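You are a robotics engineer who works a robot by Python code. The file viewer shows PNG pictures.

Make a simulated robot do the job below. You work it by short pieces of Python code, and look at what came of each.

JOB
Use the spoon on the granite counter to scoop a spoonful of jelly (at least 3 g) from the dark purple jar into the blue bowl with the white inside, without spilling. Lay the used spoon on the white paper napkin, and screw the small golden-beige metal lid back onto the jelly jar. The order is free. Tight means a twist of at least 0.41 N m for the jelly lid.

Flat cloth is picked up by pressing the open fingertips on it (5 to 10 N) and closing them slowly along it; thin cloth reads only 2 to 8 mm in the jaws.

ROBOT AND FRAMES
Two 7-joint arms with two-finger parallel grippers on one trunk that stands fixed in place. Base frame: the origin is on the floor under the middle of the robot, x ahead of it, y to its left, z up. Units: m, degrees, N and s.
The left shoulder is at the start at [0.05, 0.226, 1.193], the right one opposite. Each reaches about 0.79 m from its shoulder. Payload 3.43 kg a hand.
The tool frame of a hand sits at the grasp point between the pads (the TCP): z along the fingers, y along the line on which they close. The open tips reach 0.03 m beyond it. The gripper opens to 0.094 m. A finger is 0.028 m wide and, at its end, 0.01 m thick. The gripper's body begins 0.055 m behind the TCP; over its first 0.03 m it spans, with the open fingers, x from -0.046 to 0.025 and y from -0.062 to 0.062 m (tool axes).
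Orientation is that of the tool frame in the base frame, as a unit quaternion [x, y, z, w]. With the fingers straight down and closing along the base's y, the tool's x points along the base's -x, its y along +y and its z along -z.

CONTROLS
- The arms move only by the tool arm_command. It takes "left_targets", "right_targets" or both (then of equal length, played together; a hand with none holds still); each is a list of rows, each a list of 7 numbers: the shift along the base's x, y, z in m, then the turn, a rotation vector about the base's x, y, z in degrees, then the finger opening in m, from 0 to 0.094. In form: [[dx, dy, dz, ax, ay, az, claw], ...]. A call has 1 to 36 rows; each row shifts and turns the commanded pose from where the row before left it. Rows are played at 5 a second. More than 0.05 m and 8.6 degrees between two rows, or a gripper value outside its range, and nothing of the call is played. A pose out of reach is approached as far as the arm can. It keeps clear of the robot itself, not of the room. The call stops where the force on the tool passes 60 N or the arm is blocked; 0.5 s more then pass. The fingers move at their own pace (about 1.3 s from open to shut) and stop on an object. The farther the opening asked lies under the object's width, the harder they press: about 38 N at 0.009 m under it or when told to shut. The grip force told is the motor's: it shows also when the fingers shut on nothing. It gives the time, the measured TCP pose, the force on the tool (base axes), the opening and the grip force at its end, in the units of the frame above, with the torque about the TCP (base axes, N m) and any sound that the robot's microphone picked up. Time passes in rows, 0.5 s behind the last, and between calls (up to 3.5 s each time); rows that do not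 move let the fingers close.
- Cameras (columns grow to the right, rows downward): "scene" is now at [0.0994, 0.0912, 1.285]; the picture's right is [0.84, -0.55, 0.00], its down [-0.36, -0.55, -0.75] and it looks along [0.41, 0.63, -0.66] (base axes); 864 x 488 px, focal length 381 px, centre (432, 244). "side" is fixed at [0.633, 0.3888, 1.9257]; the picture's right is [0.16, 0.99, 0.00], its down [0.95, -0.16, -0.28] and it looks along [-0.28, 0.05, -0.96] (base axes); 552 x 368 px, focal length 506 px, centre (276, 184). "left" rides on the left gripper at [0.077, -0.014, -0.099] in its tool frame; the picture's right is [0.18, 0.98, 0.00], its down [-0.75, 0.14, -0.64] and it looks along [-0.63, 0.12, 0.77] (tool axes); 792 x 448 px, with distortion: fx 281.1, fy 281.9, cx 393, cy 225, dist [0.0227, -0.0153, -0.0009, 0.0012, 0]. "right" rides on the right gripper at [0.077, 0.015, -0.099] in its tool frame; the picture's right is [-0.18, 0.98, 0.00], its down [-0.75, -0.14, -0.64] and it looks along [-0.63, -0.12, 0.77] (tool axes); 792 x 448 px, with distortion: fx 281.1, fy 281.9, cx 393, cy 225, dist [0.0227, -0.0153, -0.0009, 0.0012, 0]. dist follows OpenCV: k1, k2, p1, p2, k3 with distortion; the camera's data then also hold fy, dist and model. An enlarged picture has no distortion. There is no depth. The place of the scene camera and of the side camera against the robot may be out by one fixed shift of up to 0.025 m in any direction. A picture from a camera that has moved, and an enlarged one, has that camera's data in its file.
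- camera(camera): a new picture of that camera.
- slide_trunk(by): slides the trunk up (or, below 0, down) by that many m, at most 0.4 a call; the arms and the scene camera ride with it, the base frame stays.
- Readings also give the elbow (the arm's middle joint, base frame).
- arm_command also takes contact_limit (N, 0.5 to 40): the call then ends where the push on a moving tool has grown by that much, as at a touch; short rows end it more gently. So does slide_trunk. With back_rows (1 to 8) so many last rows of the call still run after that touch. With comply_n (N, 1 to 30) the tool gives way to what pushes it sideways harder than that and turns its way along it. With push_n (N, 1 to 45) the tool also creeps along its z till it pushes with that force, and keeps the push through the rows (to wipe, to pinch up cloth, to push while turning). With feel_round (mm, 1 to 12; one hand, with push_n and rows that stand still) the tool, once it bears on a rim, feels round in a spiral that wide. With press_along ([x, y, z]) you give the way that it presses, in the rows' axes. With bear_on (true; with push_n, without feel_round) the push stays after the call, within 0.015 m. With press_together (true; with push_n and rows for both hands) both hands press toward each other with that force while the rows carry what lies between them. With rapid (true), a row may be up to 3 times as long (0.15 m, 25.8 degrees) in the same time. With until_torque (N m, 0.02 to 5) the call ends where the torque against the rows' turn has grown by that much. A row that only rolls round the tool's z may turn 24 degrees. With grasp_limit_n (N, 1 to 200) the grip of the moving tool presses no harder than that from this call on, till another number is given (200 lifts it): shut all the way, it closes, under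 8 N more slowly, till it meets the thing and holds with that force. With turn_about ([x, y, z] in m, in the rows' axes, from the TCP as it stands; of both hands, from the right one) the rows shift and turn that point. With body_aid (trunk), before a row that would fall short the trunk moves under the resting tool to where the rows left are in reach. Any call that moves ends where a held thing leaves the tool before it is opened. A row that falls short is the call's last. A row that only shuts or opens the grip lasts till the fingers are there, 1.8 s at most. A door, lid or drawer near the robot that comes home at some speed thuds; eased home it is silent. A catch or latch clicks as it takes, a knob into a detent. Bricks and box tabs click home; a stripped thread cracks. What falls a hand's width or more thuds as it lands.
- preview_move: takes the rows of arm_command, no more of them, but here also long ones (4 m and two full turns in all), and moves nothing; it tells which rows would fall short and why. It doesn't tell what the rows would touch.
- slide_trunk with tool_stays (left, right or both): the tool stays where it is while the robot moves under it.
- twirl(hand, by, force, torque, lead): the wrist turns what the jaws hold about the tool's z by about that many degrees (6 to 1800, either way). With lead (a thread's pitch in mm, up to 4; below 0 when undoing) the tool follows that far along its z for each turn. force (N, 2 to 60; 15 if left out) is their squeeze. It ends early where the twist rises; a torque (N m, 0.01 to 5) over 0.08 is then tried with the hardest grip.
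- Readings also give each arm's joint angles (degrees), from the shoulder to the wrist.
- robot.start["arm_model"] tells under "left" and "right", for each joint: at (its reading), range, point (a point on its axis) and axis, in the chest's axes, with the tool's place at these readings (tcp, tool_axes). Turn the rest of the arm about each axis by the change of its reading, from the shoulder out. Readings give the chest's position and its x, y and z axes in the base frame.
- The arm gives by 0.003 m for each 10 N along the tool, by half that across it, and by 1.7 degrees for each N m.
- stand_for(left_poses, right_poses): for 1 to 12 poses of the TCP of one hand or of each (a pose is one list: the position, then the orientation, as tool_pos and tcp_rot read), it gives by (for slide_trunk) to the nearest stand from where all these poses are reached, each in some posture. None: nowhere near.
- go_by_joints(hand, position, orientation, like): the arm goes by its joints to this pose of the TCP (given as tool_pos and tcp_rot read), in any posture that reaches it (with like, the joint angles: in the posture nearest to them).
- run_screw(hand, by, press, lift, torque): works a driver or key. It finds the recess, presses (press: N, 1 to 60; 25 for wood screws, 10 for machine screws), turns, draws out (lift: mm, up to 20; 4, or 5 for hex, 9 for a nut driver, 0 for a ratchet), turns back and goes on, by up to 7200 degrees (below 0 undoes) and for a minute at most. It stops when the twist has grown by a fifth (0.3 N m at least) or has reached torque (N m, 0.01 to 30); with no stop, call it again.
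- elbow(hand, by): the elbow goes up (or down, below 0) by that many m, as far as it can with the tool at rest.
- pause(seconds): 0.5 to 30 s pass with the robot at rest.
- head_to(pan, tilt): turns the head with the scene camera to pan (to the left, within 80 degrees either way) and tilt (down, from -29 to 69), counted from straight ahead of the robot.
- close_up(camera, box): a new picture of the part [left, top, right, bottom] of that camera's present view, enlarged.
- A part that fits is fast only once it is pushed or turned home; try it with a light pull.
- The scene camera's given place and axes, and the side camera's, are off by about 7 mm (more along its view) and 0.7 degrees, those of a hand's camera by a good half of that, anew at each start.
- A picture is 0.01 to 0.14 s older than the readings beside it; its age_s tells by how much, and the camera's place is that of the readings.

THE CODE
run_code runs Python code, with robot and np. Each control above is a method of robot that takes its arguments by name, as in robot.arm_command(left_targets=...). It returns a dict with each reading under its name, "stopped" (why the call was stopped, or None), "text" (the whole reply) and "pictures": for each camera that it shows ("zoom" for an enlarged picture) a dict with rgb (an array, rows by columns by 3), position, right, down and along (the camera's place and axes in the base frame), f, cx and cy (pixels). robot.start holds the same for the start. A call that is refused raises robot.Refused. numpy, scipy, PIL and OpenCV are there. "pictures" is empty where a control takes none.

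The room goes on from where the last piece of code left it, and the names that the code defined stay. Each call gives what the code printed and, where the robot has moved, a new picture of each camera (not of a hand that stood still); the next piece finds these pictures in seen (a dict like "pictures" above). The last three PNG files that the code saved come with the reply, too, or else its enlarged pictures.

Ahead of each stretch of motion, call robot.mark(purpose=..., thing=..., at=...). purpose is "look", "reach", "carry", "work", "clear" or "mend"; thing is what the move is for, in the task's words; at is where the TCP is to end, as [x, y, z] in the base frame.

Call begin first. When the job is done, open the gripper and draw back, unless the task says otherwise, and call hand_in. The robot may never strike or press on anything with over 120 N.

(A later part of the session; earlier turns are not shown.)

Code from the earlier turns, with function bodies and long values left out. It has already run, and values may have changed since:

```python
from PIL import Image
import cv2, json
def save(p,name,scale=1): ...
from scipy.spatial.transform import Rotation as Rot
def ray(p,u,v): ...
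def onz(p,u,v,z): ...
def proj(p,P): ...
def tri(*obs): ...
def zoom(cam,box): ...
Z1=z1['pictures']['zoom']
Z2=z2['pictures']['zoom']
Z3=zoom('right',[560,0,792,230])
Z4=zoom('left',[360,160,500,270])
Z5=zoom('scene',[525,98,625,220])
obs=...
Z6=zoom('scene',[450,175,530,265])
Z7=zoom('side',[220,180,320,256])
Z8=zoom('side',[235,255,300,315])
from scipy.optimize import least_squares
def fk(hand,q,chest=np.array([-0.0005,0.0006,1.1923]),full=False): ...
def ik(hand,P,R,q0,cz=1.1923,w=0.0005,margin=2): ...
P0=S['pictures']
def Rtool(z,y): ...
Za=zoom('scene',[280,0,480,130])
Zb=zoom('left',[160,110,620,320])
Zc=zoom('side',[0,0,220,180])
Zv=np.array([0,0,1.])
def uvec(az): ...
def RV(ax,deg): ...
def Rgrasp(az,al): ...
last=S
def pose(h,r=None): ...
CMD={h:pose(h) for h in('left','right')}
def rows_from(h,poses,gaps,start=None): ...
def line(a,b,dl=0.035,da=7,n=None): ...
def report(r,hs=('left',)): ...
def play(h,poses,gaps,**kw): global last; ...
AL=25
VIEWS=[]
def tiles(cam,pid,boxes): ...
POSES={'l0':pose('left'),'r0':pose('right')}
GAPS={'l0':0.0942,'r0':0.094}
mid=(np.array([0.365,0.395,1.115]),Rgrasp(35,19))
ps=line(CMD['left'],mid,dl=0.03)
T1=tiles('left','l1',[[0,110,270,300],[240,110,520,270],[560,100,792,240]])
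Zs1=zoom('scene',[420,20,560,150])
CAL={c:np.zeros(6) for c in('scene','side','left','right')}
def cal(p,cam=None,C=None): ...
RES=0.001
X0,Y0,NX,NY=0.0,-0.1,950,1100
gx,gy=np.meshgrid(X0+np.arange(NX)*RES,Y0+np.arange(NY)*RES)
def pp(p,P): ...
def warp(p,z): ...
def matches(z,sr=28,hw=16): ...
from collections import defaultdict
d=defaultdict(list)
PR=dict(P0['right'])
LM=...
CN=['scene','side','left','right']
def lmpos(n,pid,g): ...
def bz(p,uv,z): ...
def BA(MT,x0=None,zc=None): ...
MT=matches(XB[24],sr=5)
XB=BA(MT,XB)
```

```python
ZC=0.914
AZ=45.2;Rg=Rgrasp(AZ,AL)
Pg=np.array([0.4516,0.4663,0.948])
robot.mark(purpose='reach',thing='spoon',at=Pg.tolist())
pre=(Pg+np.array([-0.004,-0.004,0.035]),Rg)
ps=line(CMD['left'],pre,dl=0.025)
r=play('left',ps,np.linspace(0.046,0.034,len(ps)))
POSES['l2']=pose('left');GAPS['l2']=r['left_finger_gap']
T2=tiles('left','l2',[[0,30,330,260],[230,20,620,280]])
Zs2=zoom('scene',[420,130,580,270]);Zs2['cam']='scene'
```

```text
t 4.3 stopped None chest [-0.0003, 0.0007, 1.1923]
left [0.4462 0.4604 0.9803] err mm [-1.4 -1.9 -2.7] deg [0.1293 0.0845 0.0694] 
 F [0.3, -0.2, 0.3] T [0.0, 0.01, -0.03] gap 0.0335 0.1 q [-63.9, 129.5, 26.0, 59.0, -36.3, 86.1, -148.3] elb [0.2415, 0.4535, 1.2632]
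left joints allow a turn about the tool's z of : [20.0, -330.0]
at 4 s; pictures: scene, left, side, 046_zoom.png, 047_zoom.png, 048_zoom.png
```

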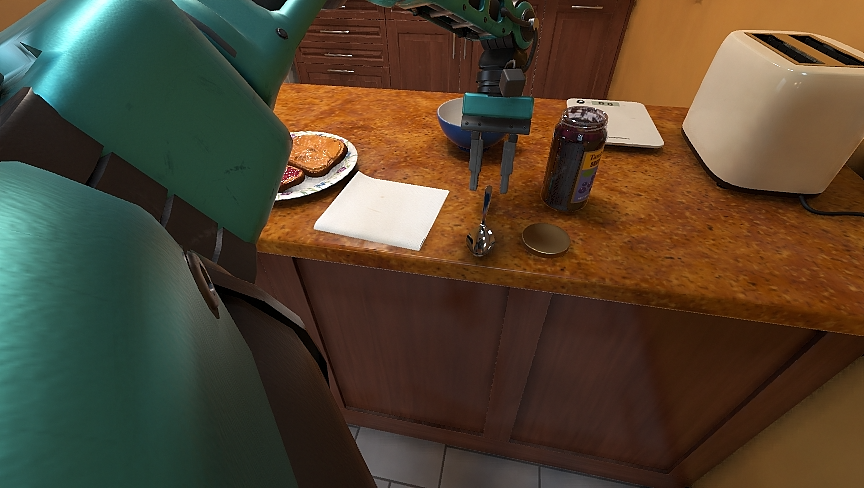

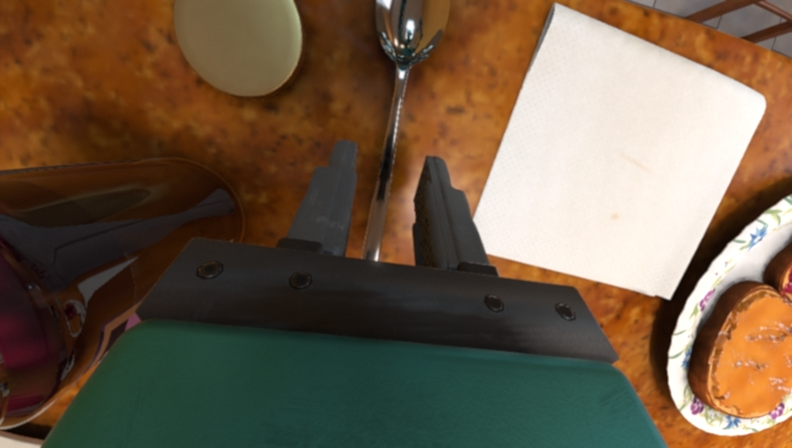

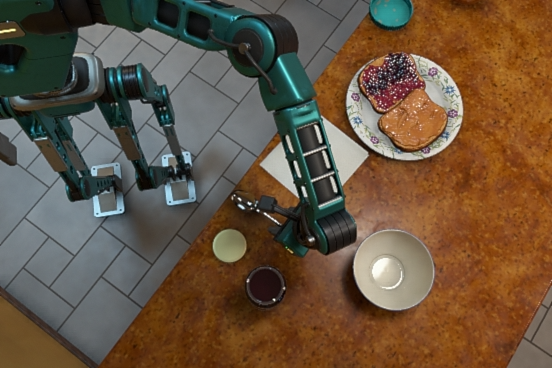

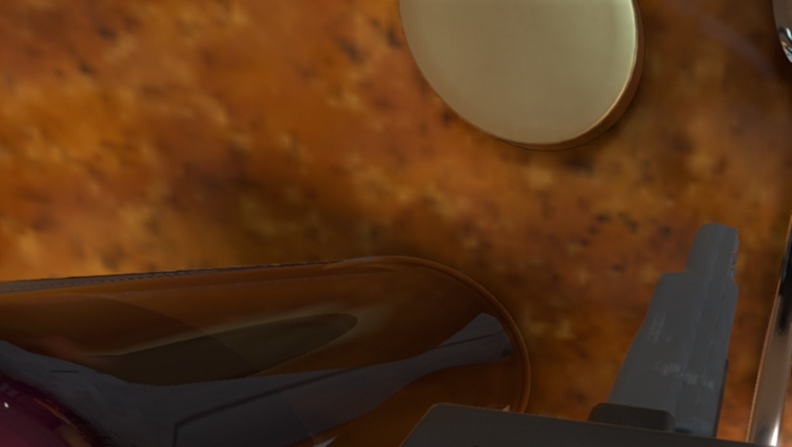

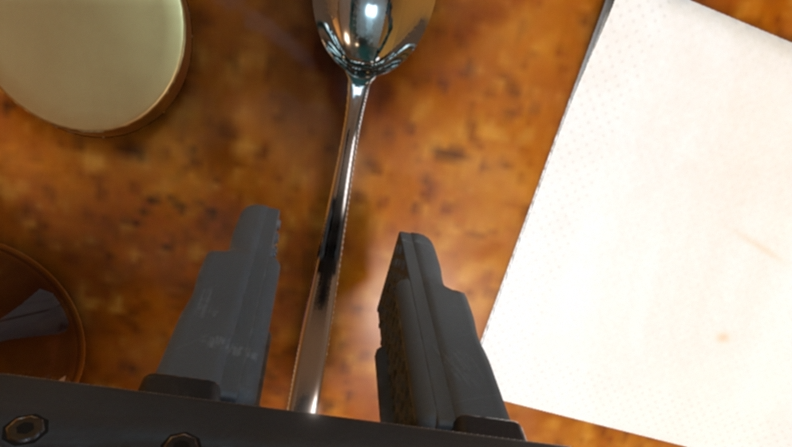

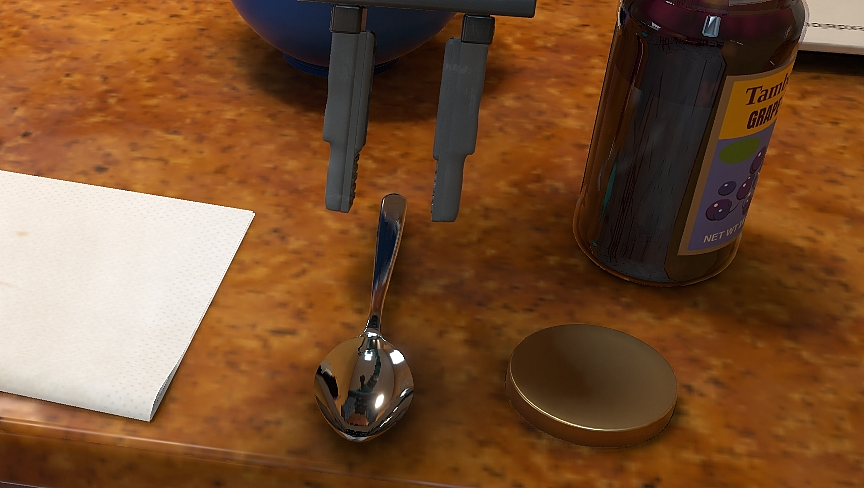

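```python
LM+=[(T2[1],'l2','f-+',(279,211)),(T2[1],'l2','f++',(400,232)),(Zs2,'l2','f++',(343,212)),(Zs2,'l2','f-+',(432,220))]
MT=matches(XB[24],sr=6);XB=BA(MT,XB)
PT={}
for k,o in obs.items(): 
    if k=='neck':o=o+[(T2[1],361,76),(T1[1],369,214)]
    if k=='tip':o=[(Z7,96,58),(T1[1],364,48),(Z6,367,443),(Zs2,358,441)]
    t=tri(*[(cal(p),u,v) for p,u,v in o]);PT[k]=t[0];print(k,t)
u=uvec(AZ);n=uvec(AZ+90)
for k in('tip','neck','hend'):print(k,(PT[k]-Pg)@u,(PT[k]-Pg)@n)
for uv in[(355,120),(341,200),(321,300),(303,408)]:
    p=onz(cal(T2[1]),*uv,0.924);print((p-Pg)@u,(p-Pg)@n)
V=[v for v in VIEWS if v['pid']=='r0'][0]
nn=np.cross(Zv,PT['hend']-PT['neck'])
for uv in[(383,168),(399,197),(413,228),(432,262),(450,290),(468,315)]:
    o,d=ray(cal(V),*uv);p=o+d*((PT['neck']-o)@nn)/(d@nn);print('prof',(p-Pg)@u,p[2])
```

```text
scene [2.2656 7.4188 9.283 ] [ 0.0287 -0.1466  0.8571]
side [10.2942  1.1858 15.6051] [-0.2535  0.6285  0.3025]
left [2.1095 2.2191 0.2466] [-0.0297  0.2908  0.0095]
right [3.9476 0.3817 3.7474] [-0.1322 -0.4062  0.1445]
z 0.9137329890260941 [ 0.026  -0.0631  0.0387  0.0212  0.0138  0.0318  0.0012] med 0.05669979431666139 0.18249970317738565 lm 0.8466720405644115 2974
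nap (array([0.4224, 0.5305, 0.9135]), [0.0008, 0.0008, 0.0007])
hend (array([0.4862, 0.5017, 0.9158]), [0.0009, 0.0004, 0.0012, 0.0002])
lid (array([0.4576, 0.3459, 0.9221]), [0.0005, 0.0012, 0.0015, 0.0003])
jar (array([0.5564, 0.4023, 1.0539]), [0.0006, 0.0012, 0.0016])
tip (array([0.3531, 0.3674, 0.9252]), [0.0013, 0.0002, 0.0004, 0.0012])
neck (array([0.3964, 0.4111, 0.9292]), [0.0016, 0.0005, 0.0006, 0.0006, 0.0015, 0.0001])
tip -0.13957769247504245 0.00014293279879451894
neck -0.07812828972603783 0.00027577093888472945
hend 0.04952487234381667 0.0003558557969838143
-0.06757190853333994 0.00122665181388509
-0.041275384273385896 0.0009040258711308104
-0.0051979859898589435 -0.00044989042009433995
0.037978003172877986 -0.0006861678097031973
prof -0.07586206285960521 0.9296067678762336
prof -0.05317979095380711 0.9258327134366061
prof -0.02660650839511647 0.9190752547968148
prof 0.0037071792113935005 0.9141355053882678
prof 0.02944021610316395 0.9118374272150243
prof 0.05272119725779786 0.9113924646576755
at 4 s; pictures: none, as the robot has not moved
```

```python
AL=20;Rg=Rgrasp(AZ,AL)
Pg=np.array([0.4516,0.4663,0.947])-0.007*u
robot.mark(purpose='reach',thing='spoon',at=Pg.tolist())
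ps=line(CMD['left'],(Pg+[0,0,0.012],Rg),dl=0.008)+line((Pg+[0,0,0.012],Rg),(Pg+[0,0,-0.001],Rg),dl=0.002)
r=play('left',ps,0.028,contact_limit=3)
print(r['text'])
```

```text
t 7.3 stopped stopped in row 11 (left hand): the force on the tool changed by as much as was asked; the commanded pose now lies on the row's line, as far along as the tool got chest [-0.0005, 0.0006, 1.1923]
left [0.4465 0.4612 0.9476] err mm [-0.1676 -0.133   1.6   ] deg [0.0734 0.1184 0.15  ] 
 F [0.2, -0.8, -0.1] T [-0.03, 0.01, -0.03] gap 0.0284 0.4 q [-64.8, 128.5, 24.9, 63.6, -39.3, 77.1, -146.7] elb [0.2344, 0.4586, 1.2616]
left joints allow a turn about the tool's z of : [20.0, -330.0]
stopped in row 11 (left hand) : the force on the tool changed by as much as was asked; the commanded pose now lies on the row's line, as far along as the tool got
time_s: 7.3
left_tool_pos: [0.4465, 0.4612, 0.9476]
left_tcp_rot: [-0.38, 0.909, -0.066, -0.161]
left_ft_force: [0.2, -0.8, -0.1]
left_ft_torque: [-0.03, 0.01, -0.03]
left_finger_gap: 0.0284
left_finger_force: 0.4
left_joint angles: [-64.8, 128.5, 24.9, 63.6, -39.3, 77.1, -146.7]
left_elbow: [0.2344, 0.4586, 1.2616]
right_tool_pos: [0.3445, 0.0353, 1.2802]
right_tcp_rot: [0.0, 1.0, 0.001, 0.001]
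right_ft_force: [-0.1, 0.0, 0.5]
right_ft_torque: [0.0, 0.01, -0.01]
right_finger_gap: 0.094
right_finger_force: 0.0
right_joint angles: [122.4, 5.4, -75.6, 80.7, -58.9, 110.0, -94.9]
right_elbow: [0.3053, -0.2325, 1.3587]
left joints allow a turn about the tool's z of: [20.0, -330.0]
trunk travel left (down, up): [-0.22, 0.046]
chest position: [-0.0005, 0.0006, 1.1923]
chest axes: [[1.0, 0.0, 0.0], [0.0, 1.0, 0.0], [0.0, 0.0, 1.0]]
head pan, tilt: [56.9, 41.5]
stopped in row 11 (left hand): the force on the tool changed by as much as was asked; the commanded pose now lies on the row's line, as far along as the tool got
at 7 s; pictures: scene, left, side
```

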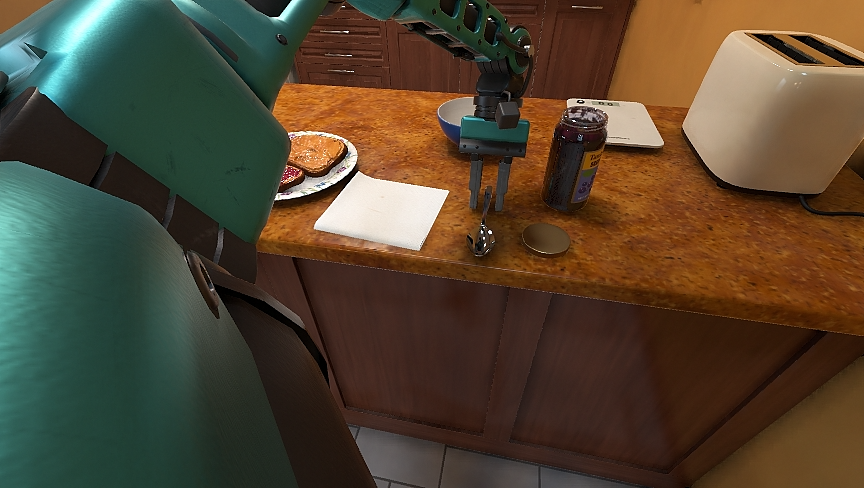

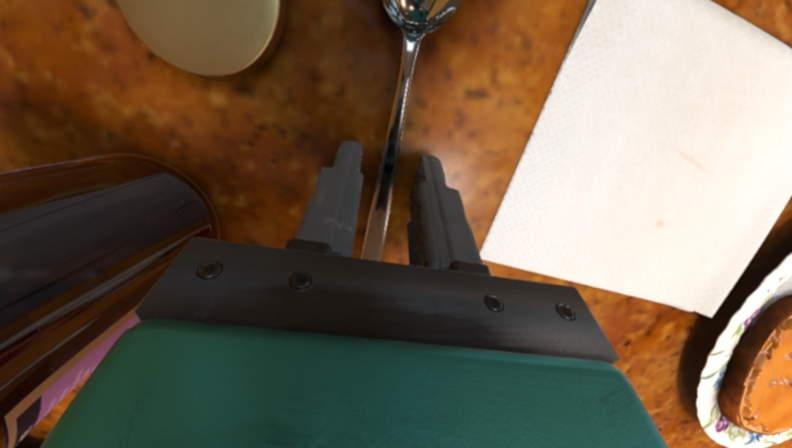

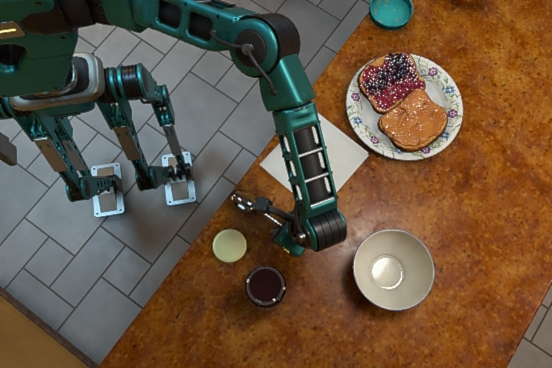

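```python
CMD['left']=(pose('left')[0],Rg)
r=play('left',[CMD['left']]*2,0.0)
Zs3=zoom('scene',[440,160,540,265]);Zs3['cam']='scene'
Zl3=zoom('left',[280,0,520,270]);Zl3['cam']='left'
```

```text
t 8.2 stopped None chest [-0.0005, 0.0006, 1.1923]
left [0.4465 0.4612 0.9476] err mm [0. 0. 0.] deg [0.0734 0.1184 0.15  ] 
 F [0.2, 0.5, -0.2] T [-0.02, -0.02, 0.02] gap 0.009 37.7 q [-64.7, 128.5, 24.9, 63.6, -39.3, 77.1, -146.7] elb [0.2344, 0.4586, 1.2616]
left_mean force : [-0.01, -0.42, 0.09]
right_mean force : [0.15, -0.11, 0.15]
left joints allow a turn about the tool's z of : [20.0, -330.0]
at 8 s; pictures: scene, left, side, 053_zoom.png, 054_zoom.png
```

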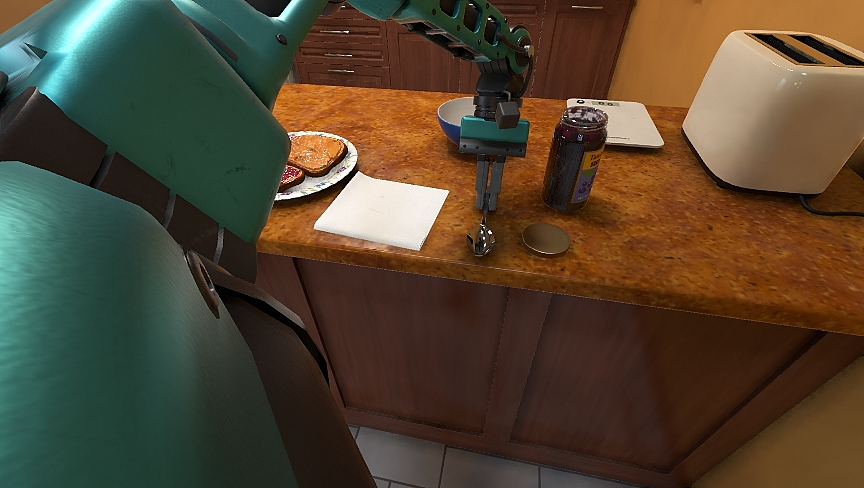

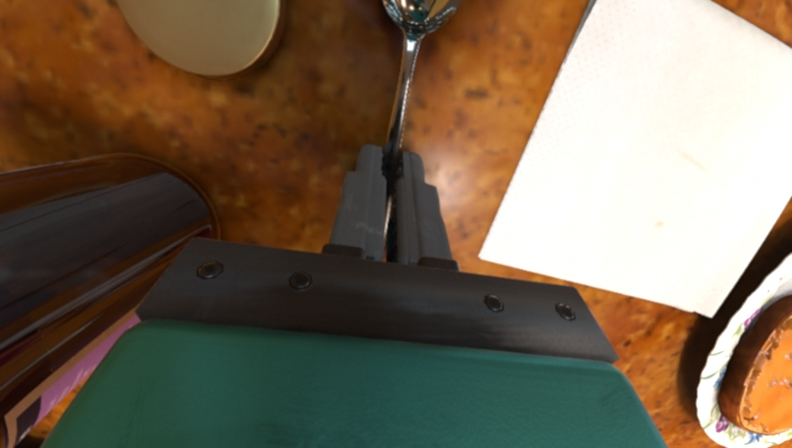

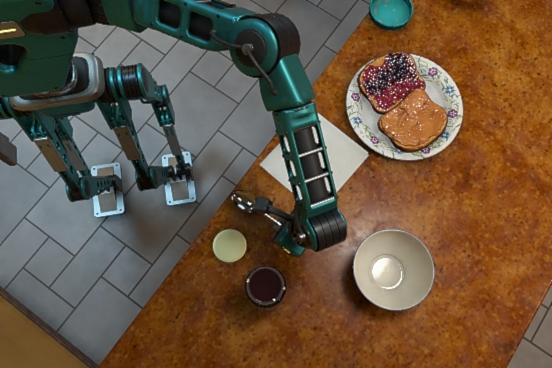

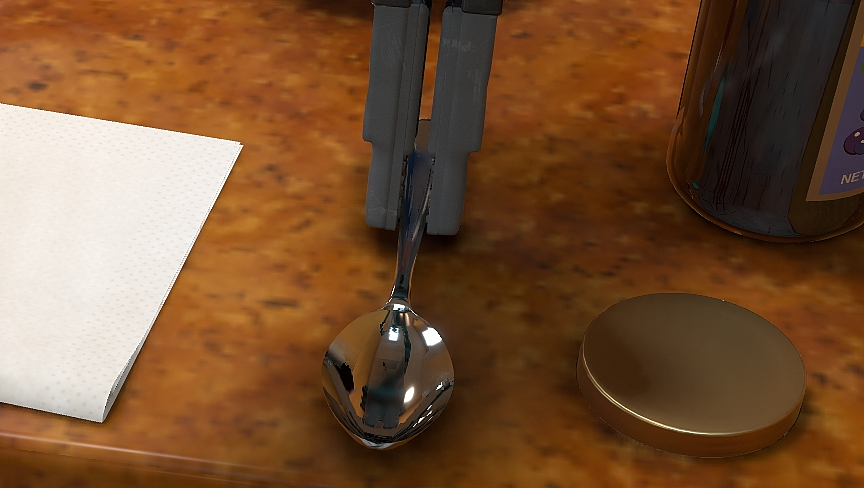

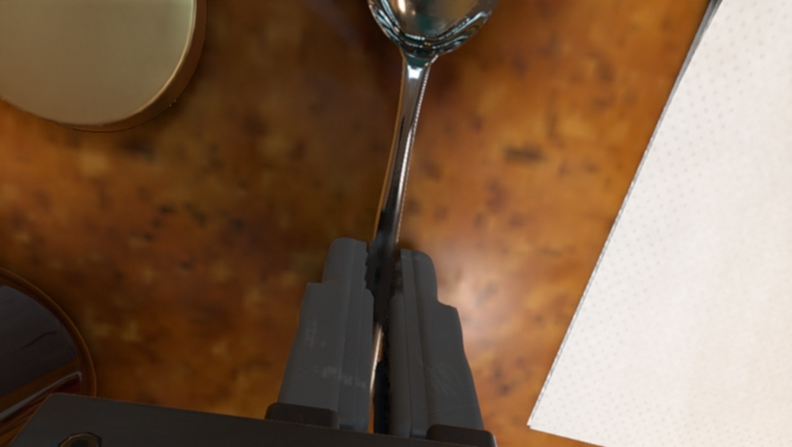

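```python
GRASP=pose('left')
VR=[v for v in VIEWS if v['pid']=='r0'][1]
def circ(c,r,z,n=200):
    t=np.linspace(0,2*np.pi,n);return np.c_[c[0]+r*np.cos(t),c[1]+r*np.sin(t),np.full(n,z)]
def overlay(p,curves,name,box=None,sc=3,cam=None):
    im=np.asarray(p['rgb']).astype(np.uint8);box=box or [0,0,im.shape[1],im.shape[0]]
    im=cv2.resize(im[box[1]:box[3],box[0]:box[2]],None,fx=sc,fy=sc,interpolation=cv2.INTER_CUBIC)
    im=(255*(im/255.)**0.7).astype(np.uint8)
    cols=[(0,255,0),(0,255,255),(255,255,0),(255,0,255),(255,0,0),(0,128,255)]
    for i,c in enumerate(curves):
        for q in (proj(cal(p,cam),c)-box[:2])*sc:
            if np.all(np.abs(q)<1e4):cv2.circle(im,(int(round(q[0])),int(round(q[1]))),1,cols[i%6],-1)
    Image.fromarray(im).save(name)
JC=np.array([0.5564,0.4023]);JZ=1.054
cs=[circ(JC,0.0275,JZ,60),circ(JC,0.0305,JZ,60),circ(JC,0.0275,JZ-0.016,60),circ(JC,0.036,0.918,60)]
overlay(Z5,cs,'a.png',[320,10,620,220],4);overlay(Z8,cs,'b.png',[110,40,420,360],3);overlay(VR,cs,'c.png',[290,180,550,370],4)
```

```text
at 8 s; pictures: a.png, b.png, c.png
```

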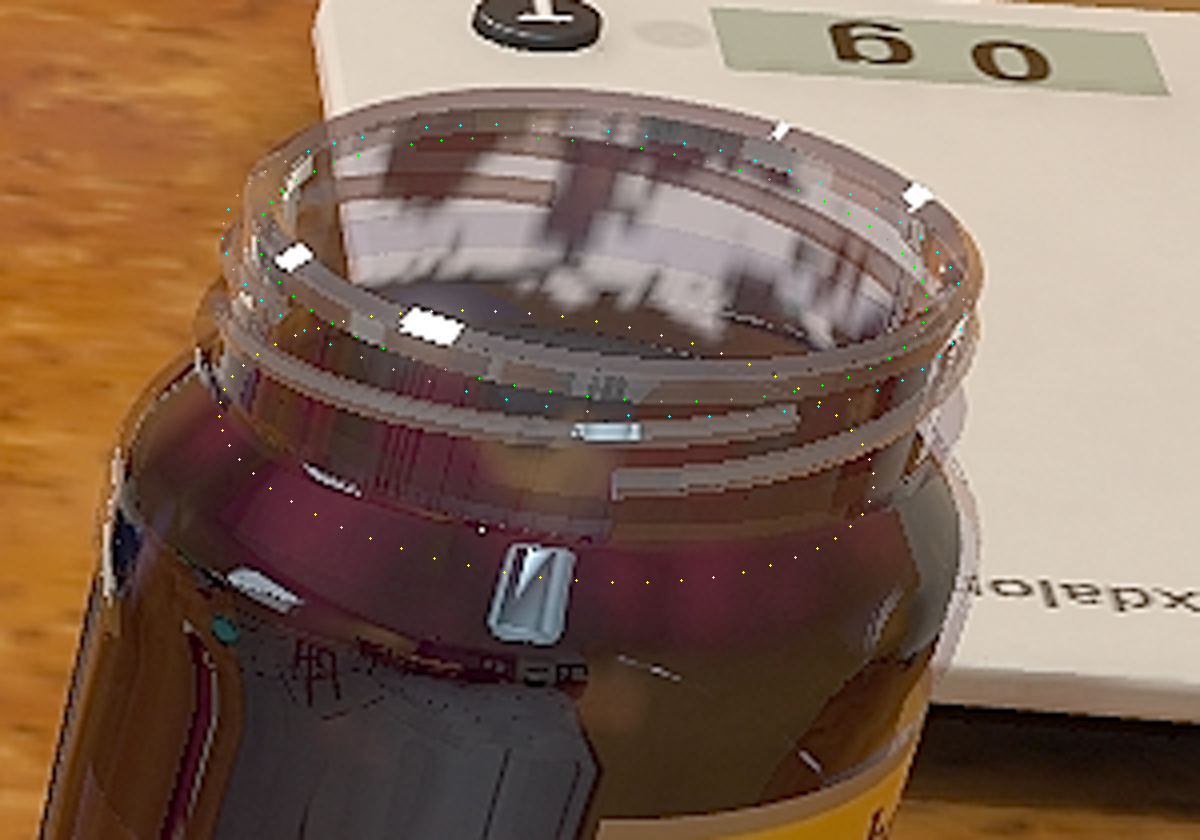

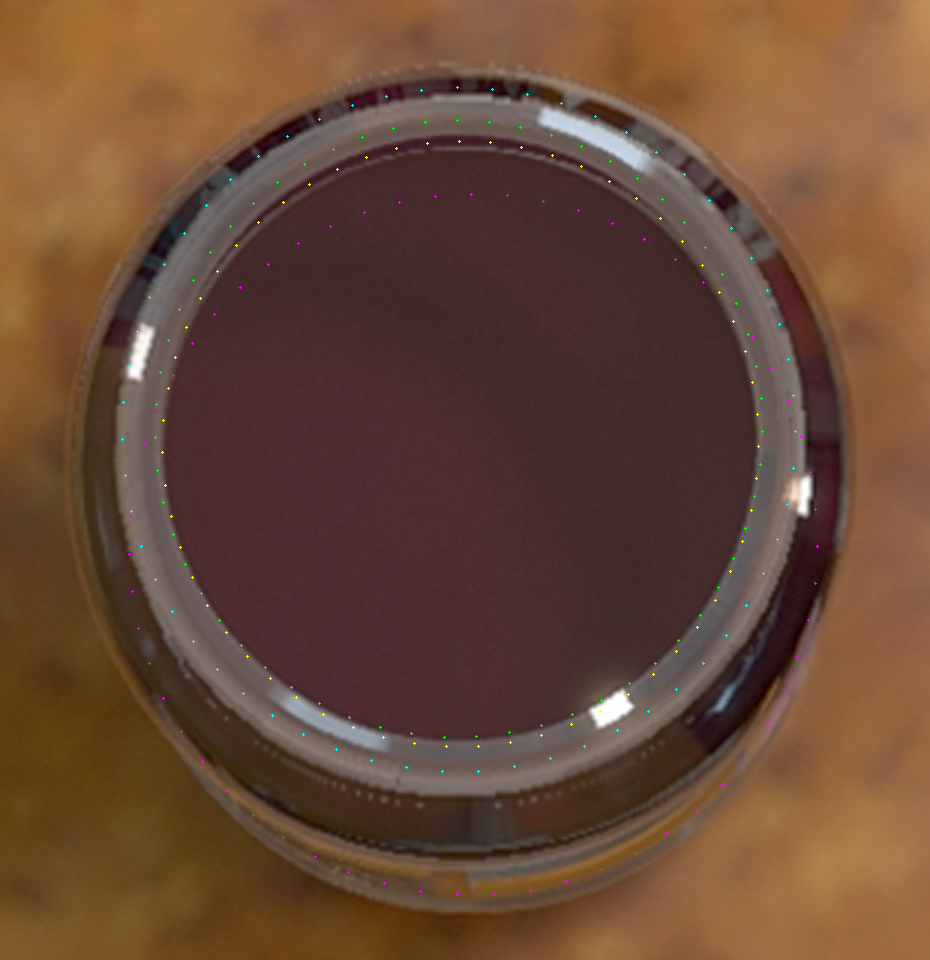

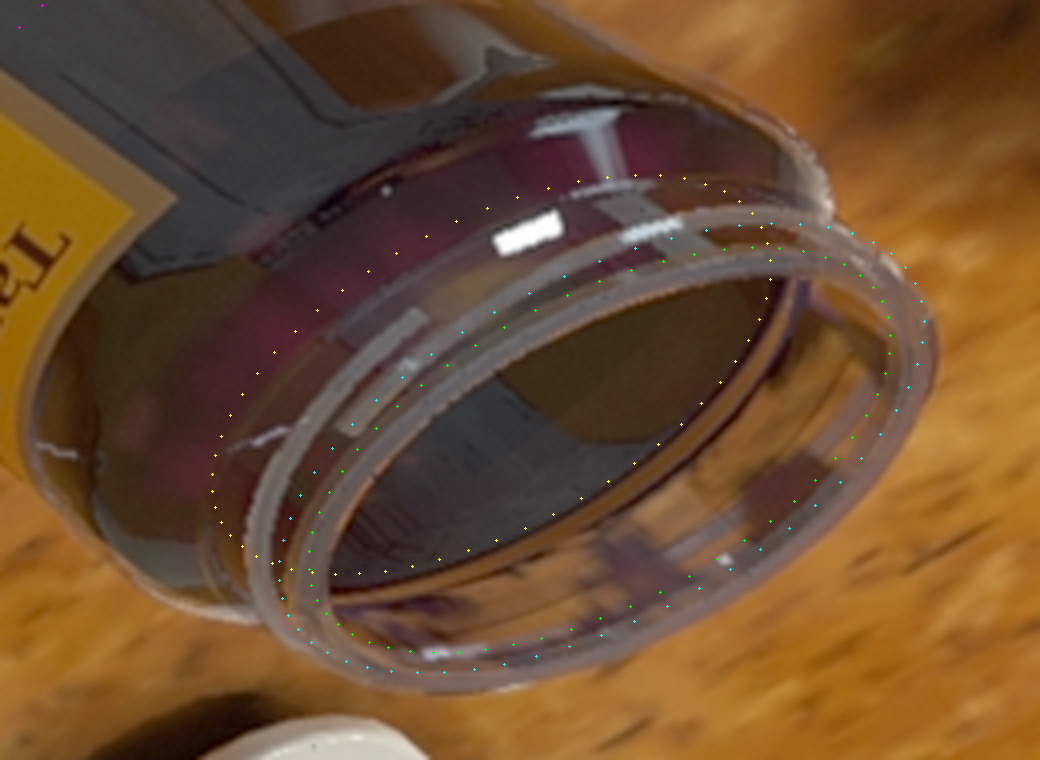

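```python
E=[(Z5,np.array([(540,89),(700,103),(850,152),(960,222),(983,275),(400,102),(290,150),(247,205)])/4+[320,10],1),
(Z5,np.array([(540,108),(700,122),(820,160),(700,362),(560,354),(400,316),(860,345)])/4+[320,10],0),
(Z8,np.array([(163,438),(765,438),(463,135),(463,740)])/3+[110,40],0),
(VR,np.array([(330,580),(500,368),(640,300),(780,274),(904,360)])/4+[290,180],0),
(VR,np.array([(450,693),(600,662),(800,545),(900,440),(938,350)])/4+[290,180],1)]
def f(x): return np.concatenate([np.linalg.norm(bz(cal(p),uv,x[2])[:,:2]-x[:2],axis=1)-x[3+k] for p,uv,k in E])*1000
s=least_squares(f,[.556,.402,1.055,.0275,.0305]);print(s.x,s.fun.round(1))
JC=s.x[:2];JZ=s.x[2]
# spoon frame: origin tip, x = toward handle, z = up when lying
def Rsp(az,pitch,roll=0): return RV(Zv,az)@RV([0,1,0],-pitch)@RV([1,0,0],roll)
SPt=GRASP[1].T@(PT['tip']+[0,0,0.001]-GRASP[0]);SPR=GRASP[1].T@Rsp(AZ,0)
def tool_for(pt,az,pitch,roll=0,ref=(0,0,0)):
    Rs=Rsp(az,pitch,roll);tip=np.array(pt)-Rs@np.array(ref);R=Rs@SPR.T
    return tip-R@SPt,R
q=last['left_joint angles']
for az in(90,110,125,140):
  for pitch,z in((0,1.08),(40,1.04),(65,1.025)):
    P,R=tool_for([*JC,z],az,pitch,ref=(0.03,0,0));qq,e,ea=ik('left',P,R,[-20,110,10,70,-40,80,-70]);print(az,pitch,P,qq.round(),round(e,4))
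cs=[circ(JC,s.x[3],JZ,60),circ(JC,s.x[4],JZ,60),circ(JC,0.034,JZ-0.025,90),circ(JC,0.036,0.918,60)]
overlay(Z5,cs,'a.png',[280,10,620,480],2.5)
```

```text
[0.5578 0.4022 1.0568 0.0271 0.0302] [ 0.7  1.5  0.2  0.1  0.1 -0.2 -1.4 -0.2 -0.6  0.2 -0.3 -0.2  0.4  1.2  0.5 -0.4  0.5  0.1 -0.5 -0.6 -0.6 -0.3  0.1  0.4 -0.1  0.1 -0.8 -0.4  0.3]
90 0 [0.5579 0.5045 1.1014] [ -64.  145.    1.   26.    2.   92. -120.] 0.0155
90 40 [0.5579 0.4669 1.1222] [-54. 145.  31.  55. -66.  83. -86.] 0.0
90 65 [0.5579 0.4261 1.1268] [ -62.  145.   51.   68. -102.   98.  -67.] 0.0
110 0 [0.5229 0.4984 1.1014] [-54. 132.  25.  45. -28.  84. -91.] 0.0
110 40 [0.5358 0.463  1.1222] [-54. 145.  31.  55. -64.  89. -67.] 0.0
110 65 [0.5497 0.4247 1.1268] [-64. 145.  54.  63. -98. 107. -55.] 0.0158
125 0 [0.4991 0.4861 1.1014] [-39. 125.  18.  65. -35.  72. -70.] 0.0
125 40 [0.5208 0.4552 1.1222] [-54. 145.  31.  55. -62.  94. -53.] 0.0
125 65 [0.5442 0.4218 1.1268] [-64. 145.  54.  60. -92. 112. -44.] 0.0284
140 0 [0.4794 0.4681 1.1014] [-26. 123.  10.  80. -42.  63. -48.] 0.0
140 40 [0.5083 0.4438 1.1222] [-54. 145.  31.  55. -58.  97. -39.] 0.0
140 65 [0.5395 0.4176 1.1268] [-64. 145.  52.  57. -84. 113. -33.] 0.0359
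at 8 s; pictures: a.png
```

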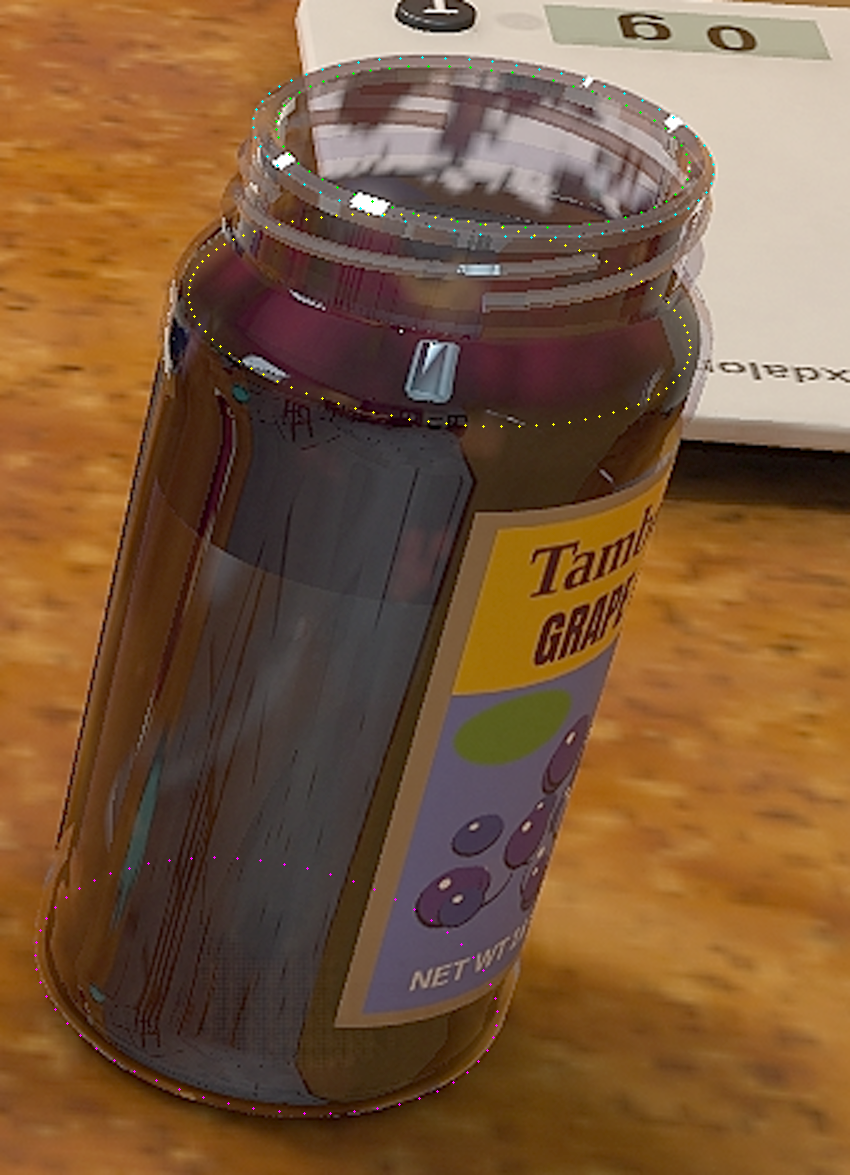

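```python
def spoon_pts(L=0.062,W=0.041,D=0.012,rise=0.003):
    pts=[]
    for rr in(1,.9,.75,.5,.25,0):
        for t in np.linspace(0,2*np.pi,48,endpoint=False):
            x=L/2+L/2*rr*np.cos(t);pts.append((x,W/2*rr*np.sin(t),rise*x/L-D*(1-rr**2)))
    for x in np.linspace(L,0.189,40):
        for y in(-.005,.005):
            for dz in(0,-.003):pts.append((x,y,rise-(x-L)*0.1+dz))
    return np.array(pts)
SPP=spoon_pts()
wall=np.array([(0.0302,0),(0.0285,0)]+[(0.0271,-d) for d in np.linspace(0,.016,17)]+[(0.0271+(0.0335-.0271)*t,-.016-.012*t) for t in np.linspace(0,1,12)]+[(0.0335,-d) for d in np.linspace(.028,.1,60)])
from scipy.spatial import cKDTree
WT=cKDTree(wall)
def clear(off,dz,pitch):
    P=(SPP-[0.031,0,0])@Rsp(0,pitch).T+[off,0,dz];r=np.hypot(P[:,0],P[:,1])
    d=WT.query(np.c_[r,P[:,2]])[0]
    rin=np.interp(-P[:,2],[0,.016,.028],[.0271,.0271,.0335])
    return np.min(np.where((P[:,2]<0)&(r>rin),-d,d))
offs=np.arange(-0.025,0.02,0.001)
print('dz   ',list(range(10,75,5)))
for dz in np.arange(0.02,-0.056,-0.005):
    row=[]
    for p in range(10,75,5):
        c=[clear(o,dz,p) for o in offs];i=int(np.argmax(c));row.append('%4.1f/%3d'%(c[i]*1000,round(offs[i]*1000)))
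    print('%4d'%round(dz*1000),' '.join(row))
for cz in(1.1923,1.235):
  for az in(60,70,80,90,100,110):
    o=[]
    for pitch,z in((0,1.085),(20,1.07),(40,1.045),(55,1.015),(65,1.015),(60,1.095)):
        P,R=tool_for([*JC,z],az,pitch,ref=(0.031,0,0));qq,e,ea=ik('left',P,R,[-40,130,20,70,-60,80,-90],cz=cz);o.append(round(e*1000))
    print(cz,az,o)
```

```text
dz    [10, 15, 20, 25, 30, 35, 40, 45, 50, 55, 60, 65, 70]
  20 15.3/  8 14.4/ 11 14.0/ 13 13.8/ 13 14.0/ 13 14.0/ 13 13.6/ 13 12.9/ 14 12.3/ 13 11.9/ 11 11.5/ 10 11.2/  8 10.9/  6
  15 11.0/  9 10.1/ 11 10.0/ 11 10.5/ 12 11.2/ 11 11.2/ 11 10.9/ 12 10.4/ 11 10.0/ 11  9.7/ 10  9.5/  8  9.4/  6  9.2/  5
  10  6.5/  8  7.0/ 10  7.6/ 10  8.0/  9  8.8/  9  9.0/  9  8.7/ 10  8.5/  9  8.3/  8  8.2/  8  8.1/  6  8.0/  4  7.8/  4
   5  3.6/  7  4.2/  7  5.0/  7  6.0/  7  7.3/  7  7.4/  7  7.3/  7  7.3/  6  7.3/  5  7.2/  4  7.1/  3  7.0/  3  7.0/  3
   0  1.0/  5  2.2/  6  3.6/  6  4.2/  6  5.3/  5  6.3/  5  6.6/  3  6.7/  2  6.7/  2  6.6/  1  6.6/  1  6.6/  1  6.6/  1
  -5 -0.7/  3  0.2/  3  1.0/  3  2.8/  3  4.8/  3  5.7/  3  6.3/  2  6.5/  1  6.6/  1  6.6/  1  6.6/  1  6.6/  1  6.6/  1
 -10 -34.3/-25 -5.8/ -4  0.4/  0  2.5/  0  4.7/  0  5.5/  0  6.2/  1  6.6/  1  6.6/  1  6.6/  1  6.6/  1  6.6/  1  6.6/  1
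 -15 -102.7/-25 -20.0/-22 -6.1/-10  0.4/ -5  2.0/ -4  4.6/ -3  6.2/ -1  6.5/  1  6.6/  1  6.6/  1  6.6/  1  6.6/  1  6.6/  1
 -20 -102.2/-25 -46.0/-25 -15.1/-19 -5.8/-11 -0.5/ -6  1.8/ -6  4.4/ -5  6.6/ -4  6.8/ -1  6.8/ -1  6.8/ -1  6.8/  0  6.8/  0
 -25 -101.1/-25 -78.2/-25 -28.1/-25 -13.6/-19 -5.9/-12 -0.8/ -7  1.8/ -7  4.6/ -7  7.4/ -6  7.4/ -3  7.4/ -2  7.4/ -2  7.3/ -1
 -30 -100.2/-25 -100.8/-25 -50.2/-25 -19.6/-25 -10.4/-17 -3.9/-12 -0.6/-10  2.5/ -9  5.6/ -8  8.6/ -7  8.6/ -4  8.5/ -3  8.4/ -2
 -35 -99.7/-25 -99.9/-25 -69.2/-25 -34.9/-25 -16.4/-23 -8.2/-16 -3.2/-13  0.6/-11  3.6/-10  6.7/ -9  9.8/ -7 10.2/ -5 10.0/ -3
 -40 -99.4/-25 -98.9/-25 -88.2/-25 -47.2/-25 -25.6/-25 -12.7/-20 -6.2/-15 -1.6/-12  1.6/-12  4.7/-11  8.5/ -9 10.6/ -7 12.1/ -4
 -45 -99.4/-25 -98.2/-25 -97.7/-25 -62.6/-25 -34.5/-25 -19.0/-25 -10.1/-19 -4.4/-16 -0.6/-14  3.2/-12  6.8/-11  9.7/ -8 11.8/ -5
 -50 -99.4/-25 -97.7/-25 -96.5/-25 -78.0/-25 -46.4/-25 -27.5/-25 -14.1/-23 -7.1/-18 -1.7/-15  1.5/-14  5.2/-12  8.8/-10 11.0/ -7
 -55 -99.4/-25 -97.5/-25 -95.6/-25 -90.4/-25 -58.3/-25 -36.0/-25 -20.2/-25 -9.4/-21 -4.0/-17  0.4/-15  4.0/-14  7.3/-12 10.2/ -8
1.1923 60 [49, 18, 0, 0, 0, 0]
1.1923 70 [39, 12, 0, 0, 0, 0]
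1.1923 80 [28, 5, 0, 0, 0, 0]
1.1923 90 [15, 0, 0, 0, 0, 0]
1.1923 100 [2, 0, 0, 0, 8, 3]
1.1923 110 [0, 0, 0, 3, 17, 10]
1.235 60 [50, 18, 0, 0, 0, 0]
1.235 70 [40, 12, 0, 0, 0, 0]
1.235 80 [29, 5, 0, 0, 0, 0]
1.235 90 [16, 0, 0, 0, 3, 0]
1.235 100 [3, 0, 0, 1, 12, 1]
1.235 110 [0, 0, 0, 7, 21, 9]
at 8 s; pictures: none, as the robot has not moved
```

```python
from scipy.interpolate import PchipInterpolator
REF=(0.031,0,0)
def spoon_world(P,R,pts=None):
    pts=SPP if pts is None else pts
    return P+(SPt+pts@SPR.T)@R.T
def spath(keys,ts,ref=REF):
    I=PchipInterpolator(ts,np.array(keys,float),axis=0)
    return [tool_for(k[:3],k[3],k[4],k[5],ref) for k in I(np.arange(1,ts[-1]+1))]
def jar_dist(W):
    r=np.hypot(W[:,0]-JC[0],W[:,1]-JC[1]);return np.min(np.hypot(np.maximum(r-.037,0),np.maximum(W[:,2]-JZ,0)))
c0=spoon_world(*GRASP,np.array([REF]))[0]
keys=[[*c0,AZ,0,0],[*(c0+[0,0,0.02]),AZ,0,0],[0.415,0.385,1.05,60,16,0],[0.49,0.39,1.112,77,41,0],[JC[0],JC[1],JZ+0.045,90,60,0]]
ps=spath(keys,[0,2,7,12,17])
print([ (round(jar_dist(spoon_world(*p)),3),round(spoon_world(*p)[:,2].min(),3)) for p in ps]);print(np.array([p[0] for p in ps]))
pv=robot.preview_move(left_targets=rows_from('left',ps,0.0));print(pv['text'])
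if 'every row' in pv['text'] and min(jar_dist(spoon_world(*p)) for p in ps)>0.012:
    robot.mark(purpose='carry',thing='spoon',at=ps[-1][0].tolist())
    r=play('left',ps,0.0)
    Zs4=zoom('scene',[500,0,660,140]);Zs4['cam']='scene'
    Zd4=zoom('side',[225,250,325,320]);Zd4['cam']='side'
    Zr4=zoom('right',[650,140,792,330]);Zr4['cam']='right'
```

```text
[(np.float64(0.079), np.float64(0.922)), (np.float64(0.079), np.float64(0.934)), (np.float64(0.079), np.float64(0.952)), (np.float64(0.079), np.float64(0.974)), (np.float64(0.079), np.float64(0.997)), (np.float64(0.077), np.float64(1.02)), (np.float64(0.074), np.float64(1.038)), (np.float64(0.074), np.float64(1.053)), (np.float64(0.067), np.float64(1.069)), (np.float64(0.062), np.float64(1.081)), (np.float64(0.056), np.float64(1.09)), (np.float64(0.049), np.float64(1.092)), (np.float64(0.041), np.float64(1.09)), (np.float64(0.033), np.float64(1.088)), (np.float64(0.028), np.float64(1.085)), (np.float64(0.024), np.float64(1.081)), (np.float64(0.018), np.float64(1.075))]
[[0.4465 0.4612 0.9561]
 [0.4465 0.4612 0.9676]
 [0.4474 0.4617 0.986 ]
 [0.4497 0.4629 1.0125]
 [0.4529 0.464  1.043 ]
 [0.4567 0.4644 1.073 ]
 [0.4609 0.4642 1.0985]
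 [0.4666 0.4635 1.1218]
 [0.4745 0.4617 1.146 ]
 [0.4839 0.4587 1.1681]
 [0.4941 0.4549 1.1852]
 [0.5042 0.4509 1.1946]
 [0.5141 0.447  1.1989]
 [0.5245 0.4433 1.2021]
 [0.5353 0.4399 1.2037]
 [0.5464 0.4369 1.2032]
 [0.5579 0.4344 1.2003]]
every row is in reach
t 12.1 stopped None chest [-0.0011, -0.0004, 1.1924]
left [0.5567 0.4347 1.1991] err mm [-1.1839  0.3461 -1.1619] deg [ 0.0532 -0.1179 -0.1718] 
 F [-0.3, -0.4, -0.1] T [0.01, -0.01, 0.01] gap 0.009 38.0 q [-53.7, 146.7, 48.7, 60.7, -93.8, 99.8, -77.0] elb [0.2684, 0.3823, 1.3362]
left joints allow a turn about the tool's z of : [90.0, -250.0]
at 12 s; pictures: scene, left, side, 058_zoom.png, 059_zoom.png, 060_zoom.png
```

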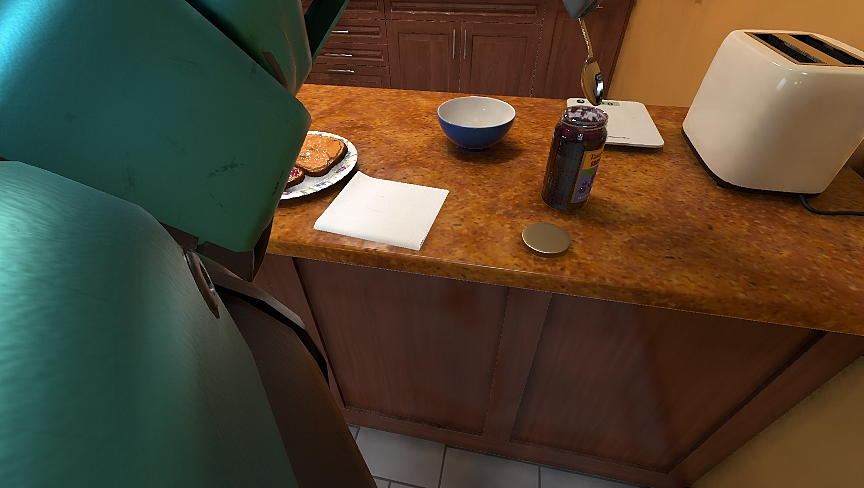

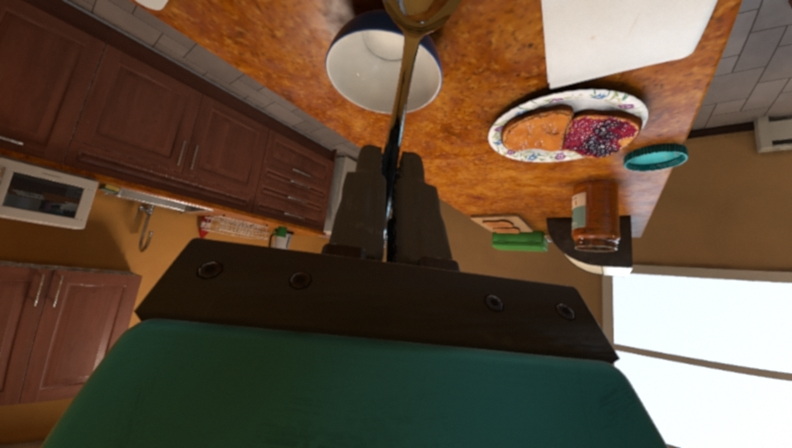

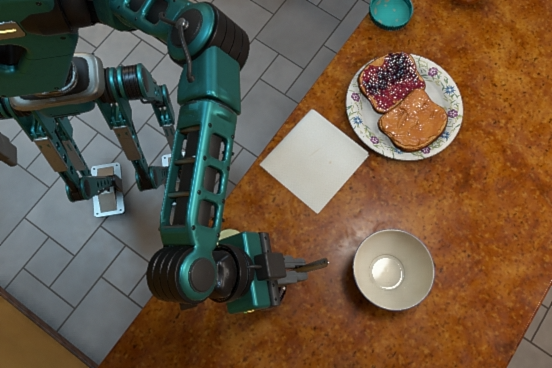

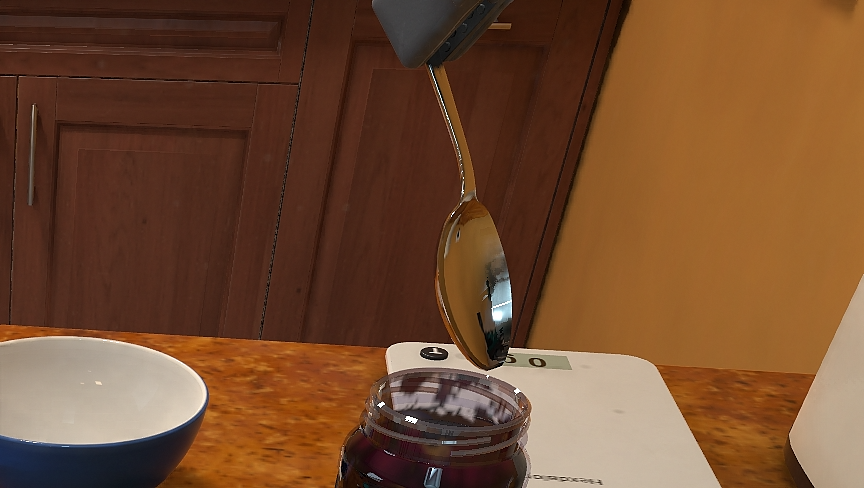

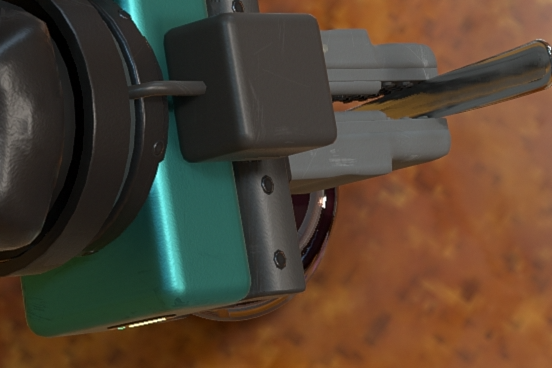

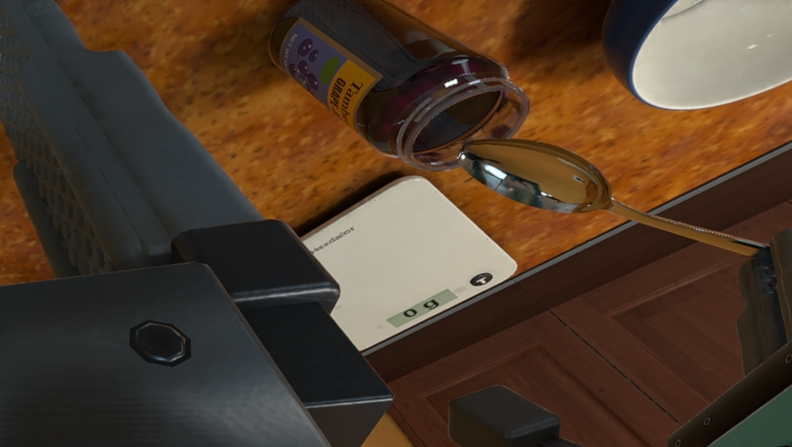

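```python
W=spoon_world(*pose('left'))
cs=[W[:48],W[288:],W[48:288:6],circ(JC,0.0271,JZ,60),circ(JC,0.0302,JZ,60)]
overlay(Zs4,cs,'a.png',[330,40,580,488],2.6);overlay(Zr4,cs,'b.png',[380,50,792,280],3)
print(Zs4['position'],Z5['position'])
for nm,o in(('tip',[(Zs4,491,370),(Zr4,459,154)]),('neck',[(Zs4,469,197),(Zr4,611,205)])):
    t=tri(*[(cal(p),u_,v_) for p,u_,v_ in o]);P,R=pose('left');print(nm,t,SPR.T@(R.T@(t[0]-P)-SPt))
```

```text
[0.0994 0.0912 1.2844] [0.0994 0.0912 1.285 ]
tip (array([0.5622, 0.3908, 1.0709]), [0.0, 0.0]) [-0.0006 -0.0055 -0.0045]
neck (array([0.5561, 0.4151, 1.1288]), [0.0007, 0.0007]) [0.0617 0.0006 0.0032]
at 12 s; pictures: a.png, b.png
```

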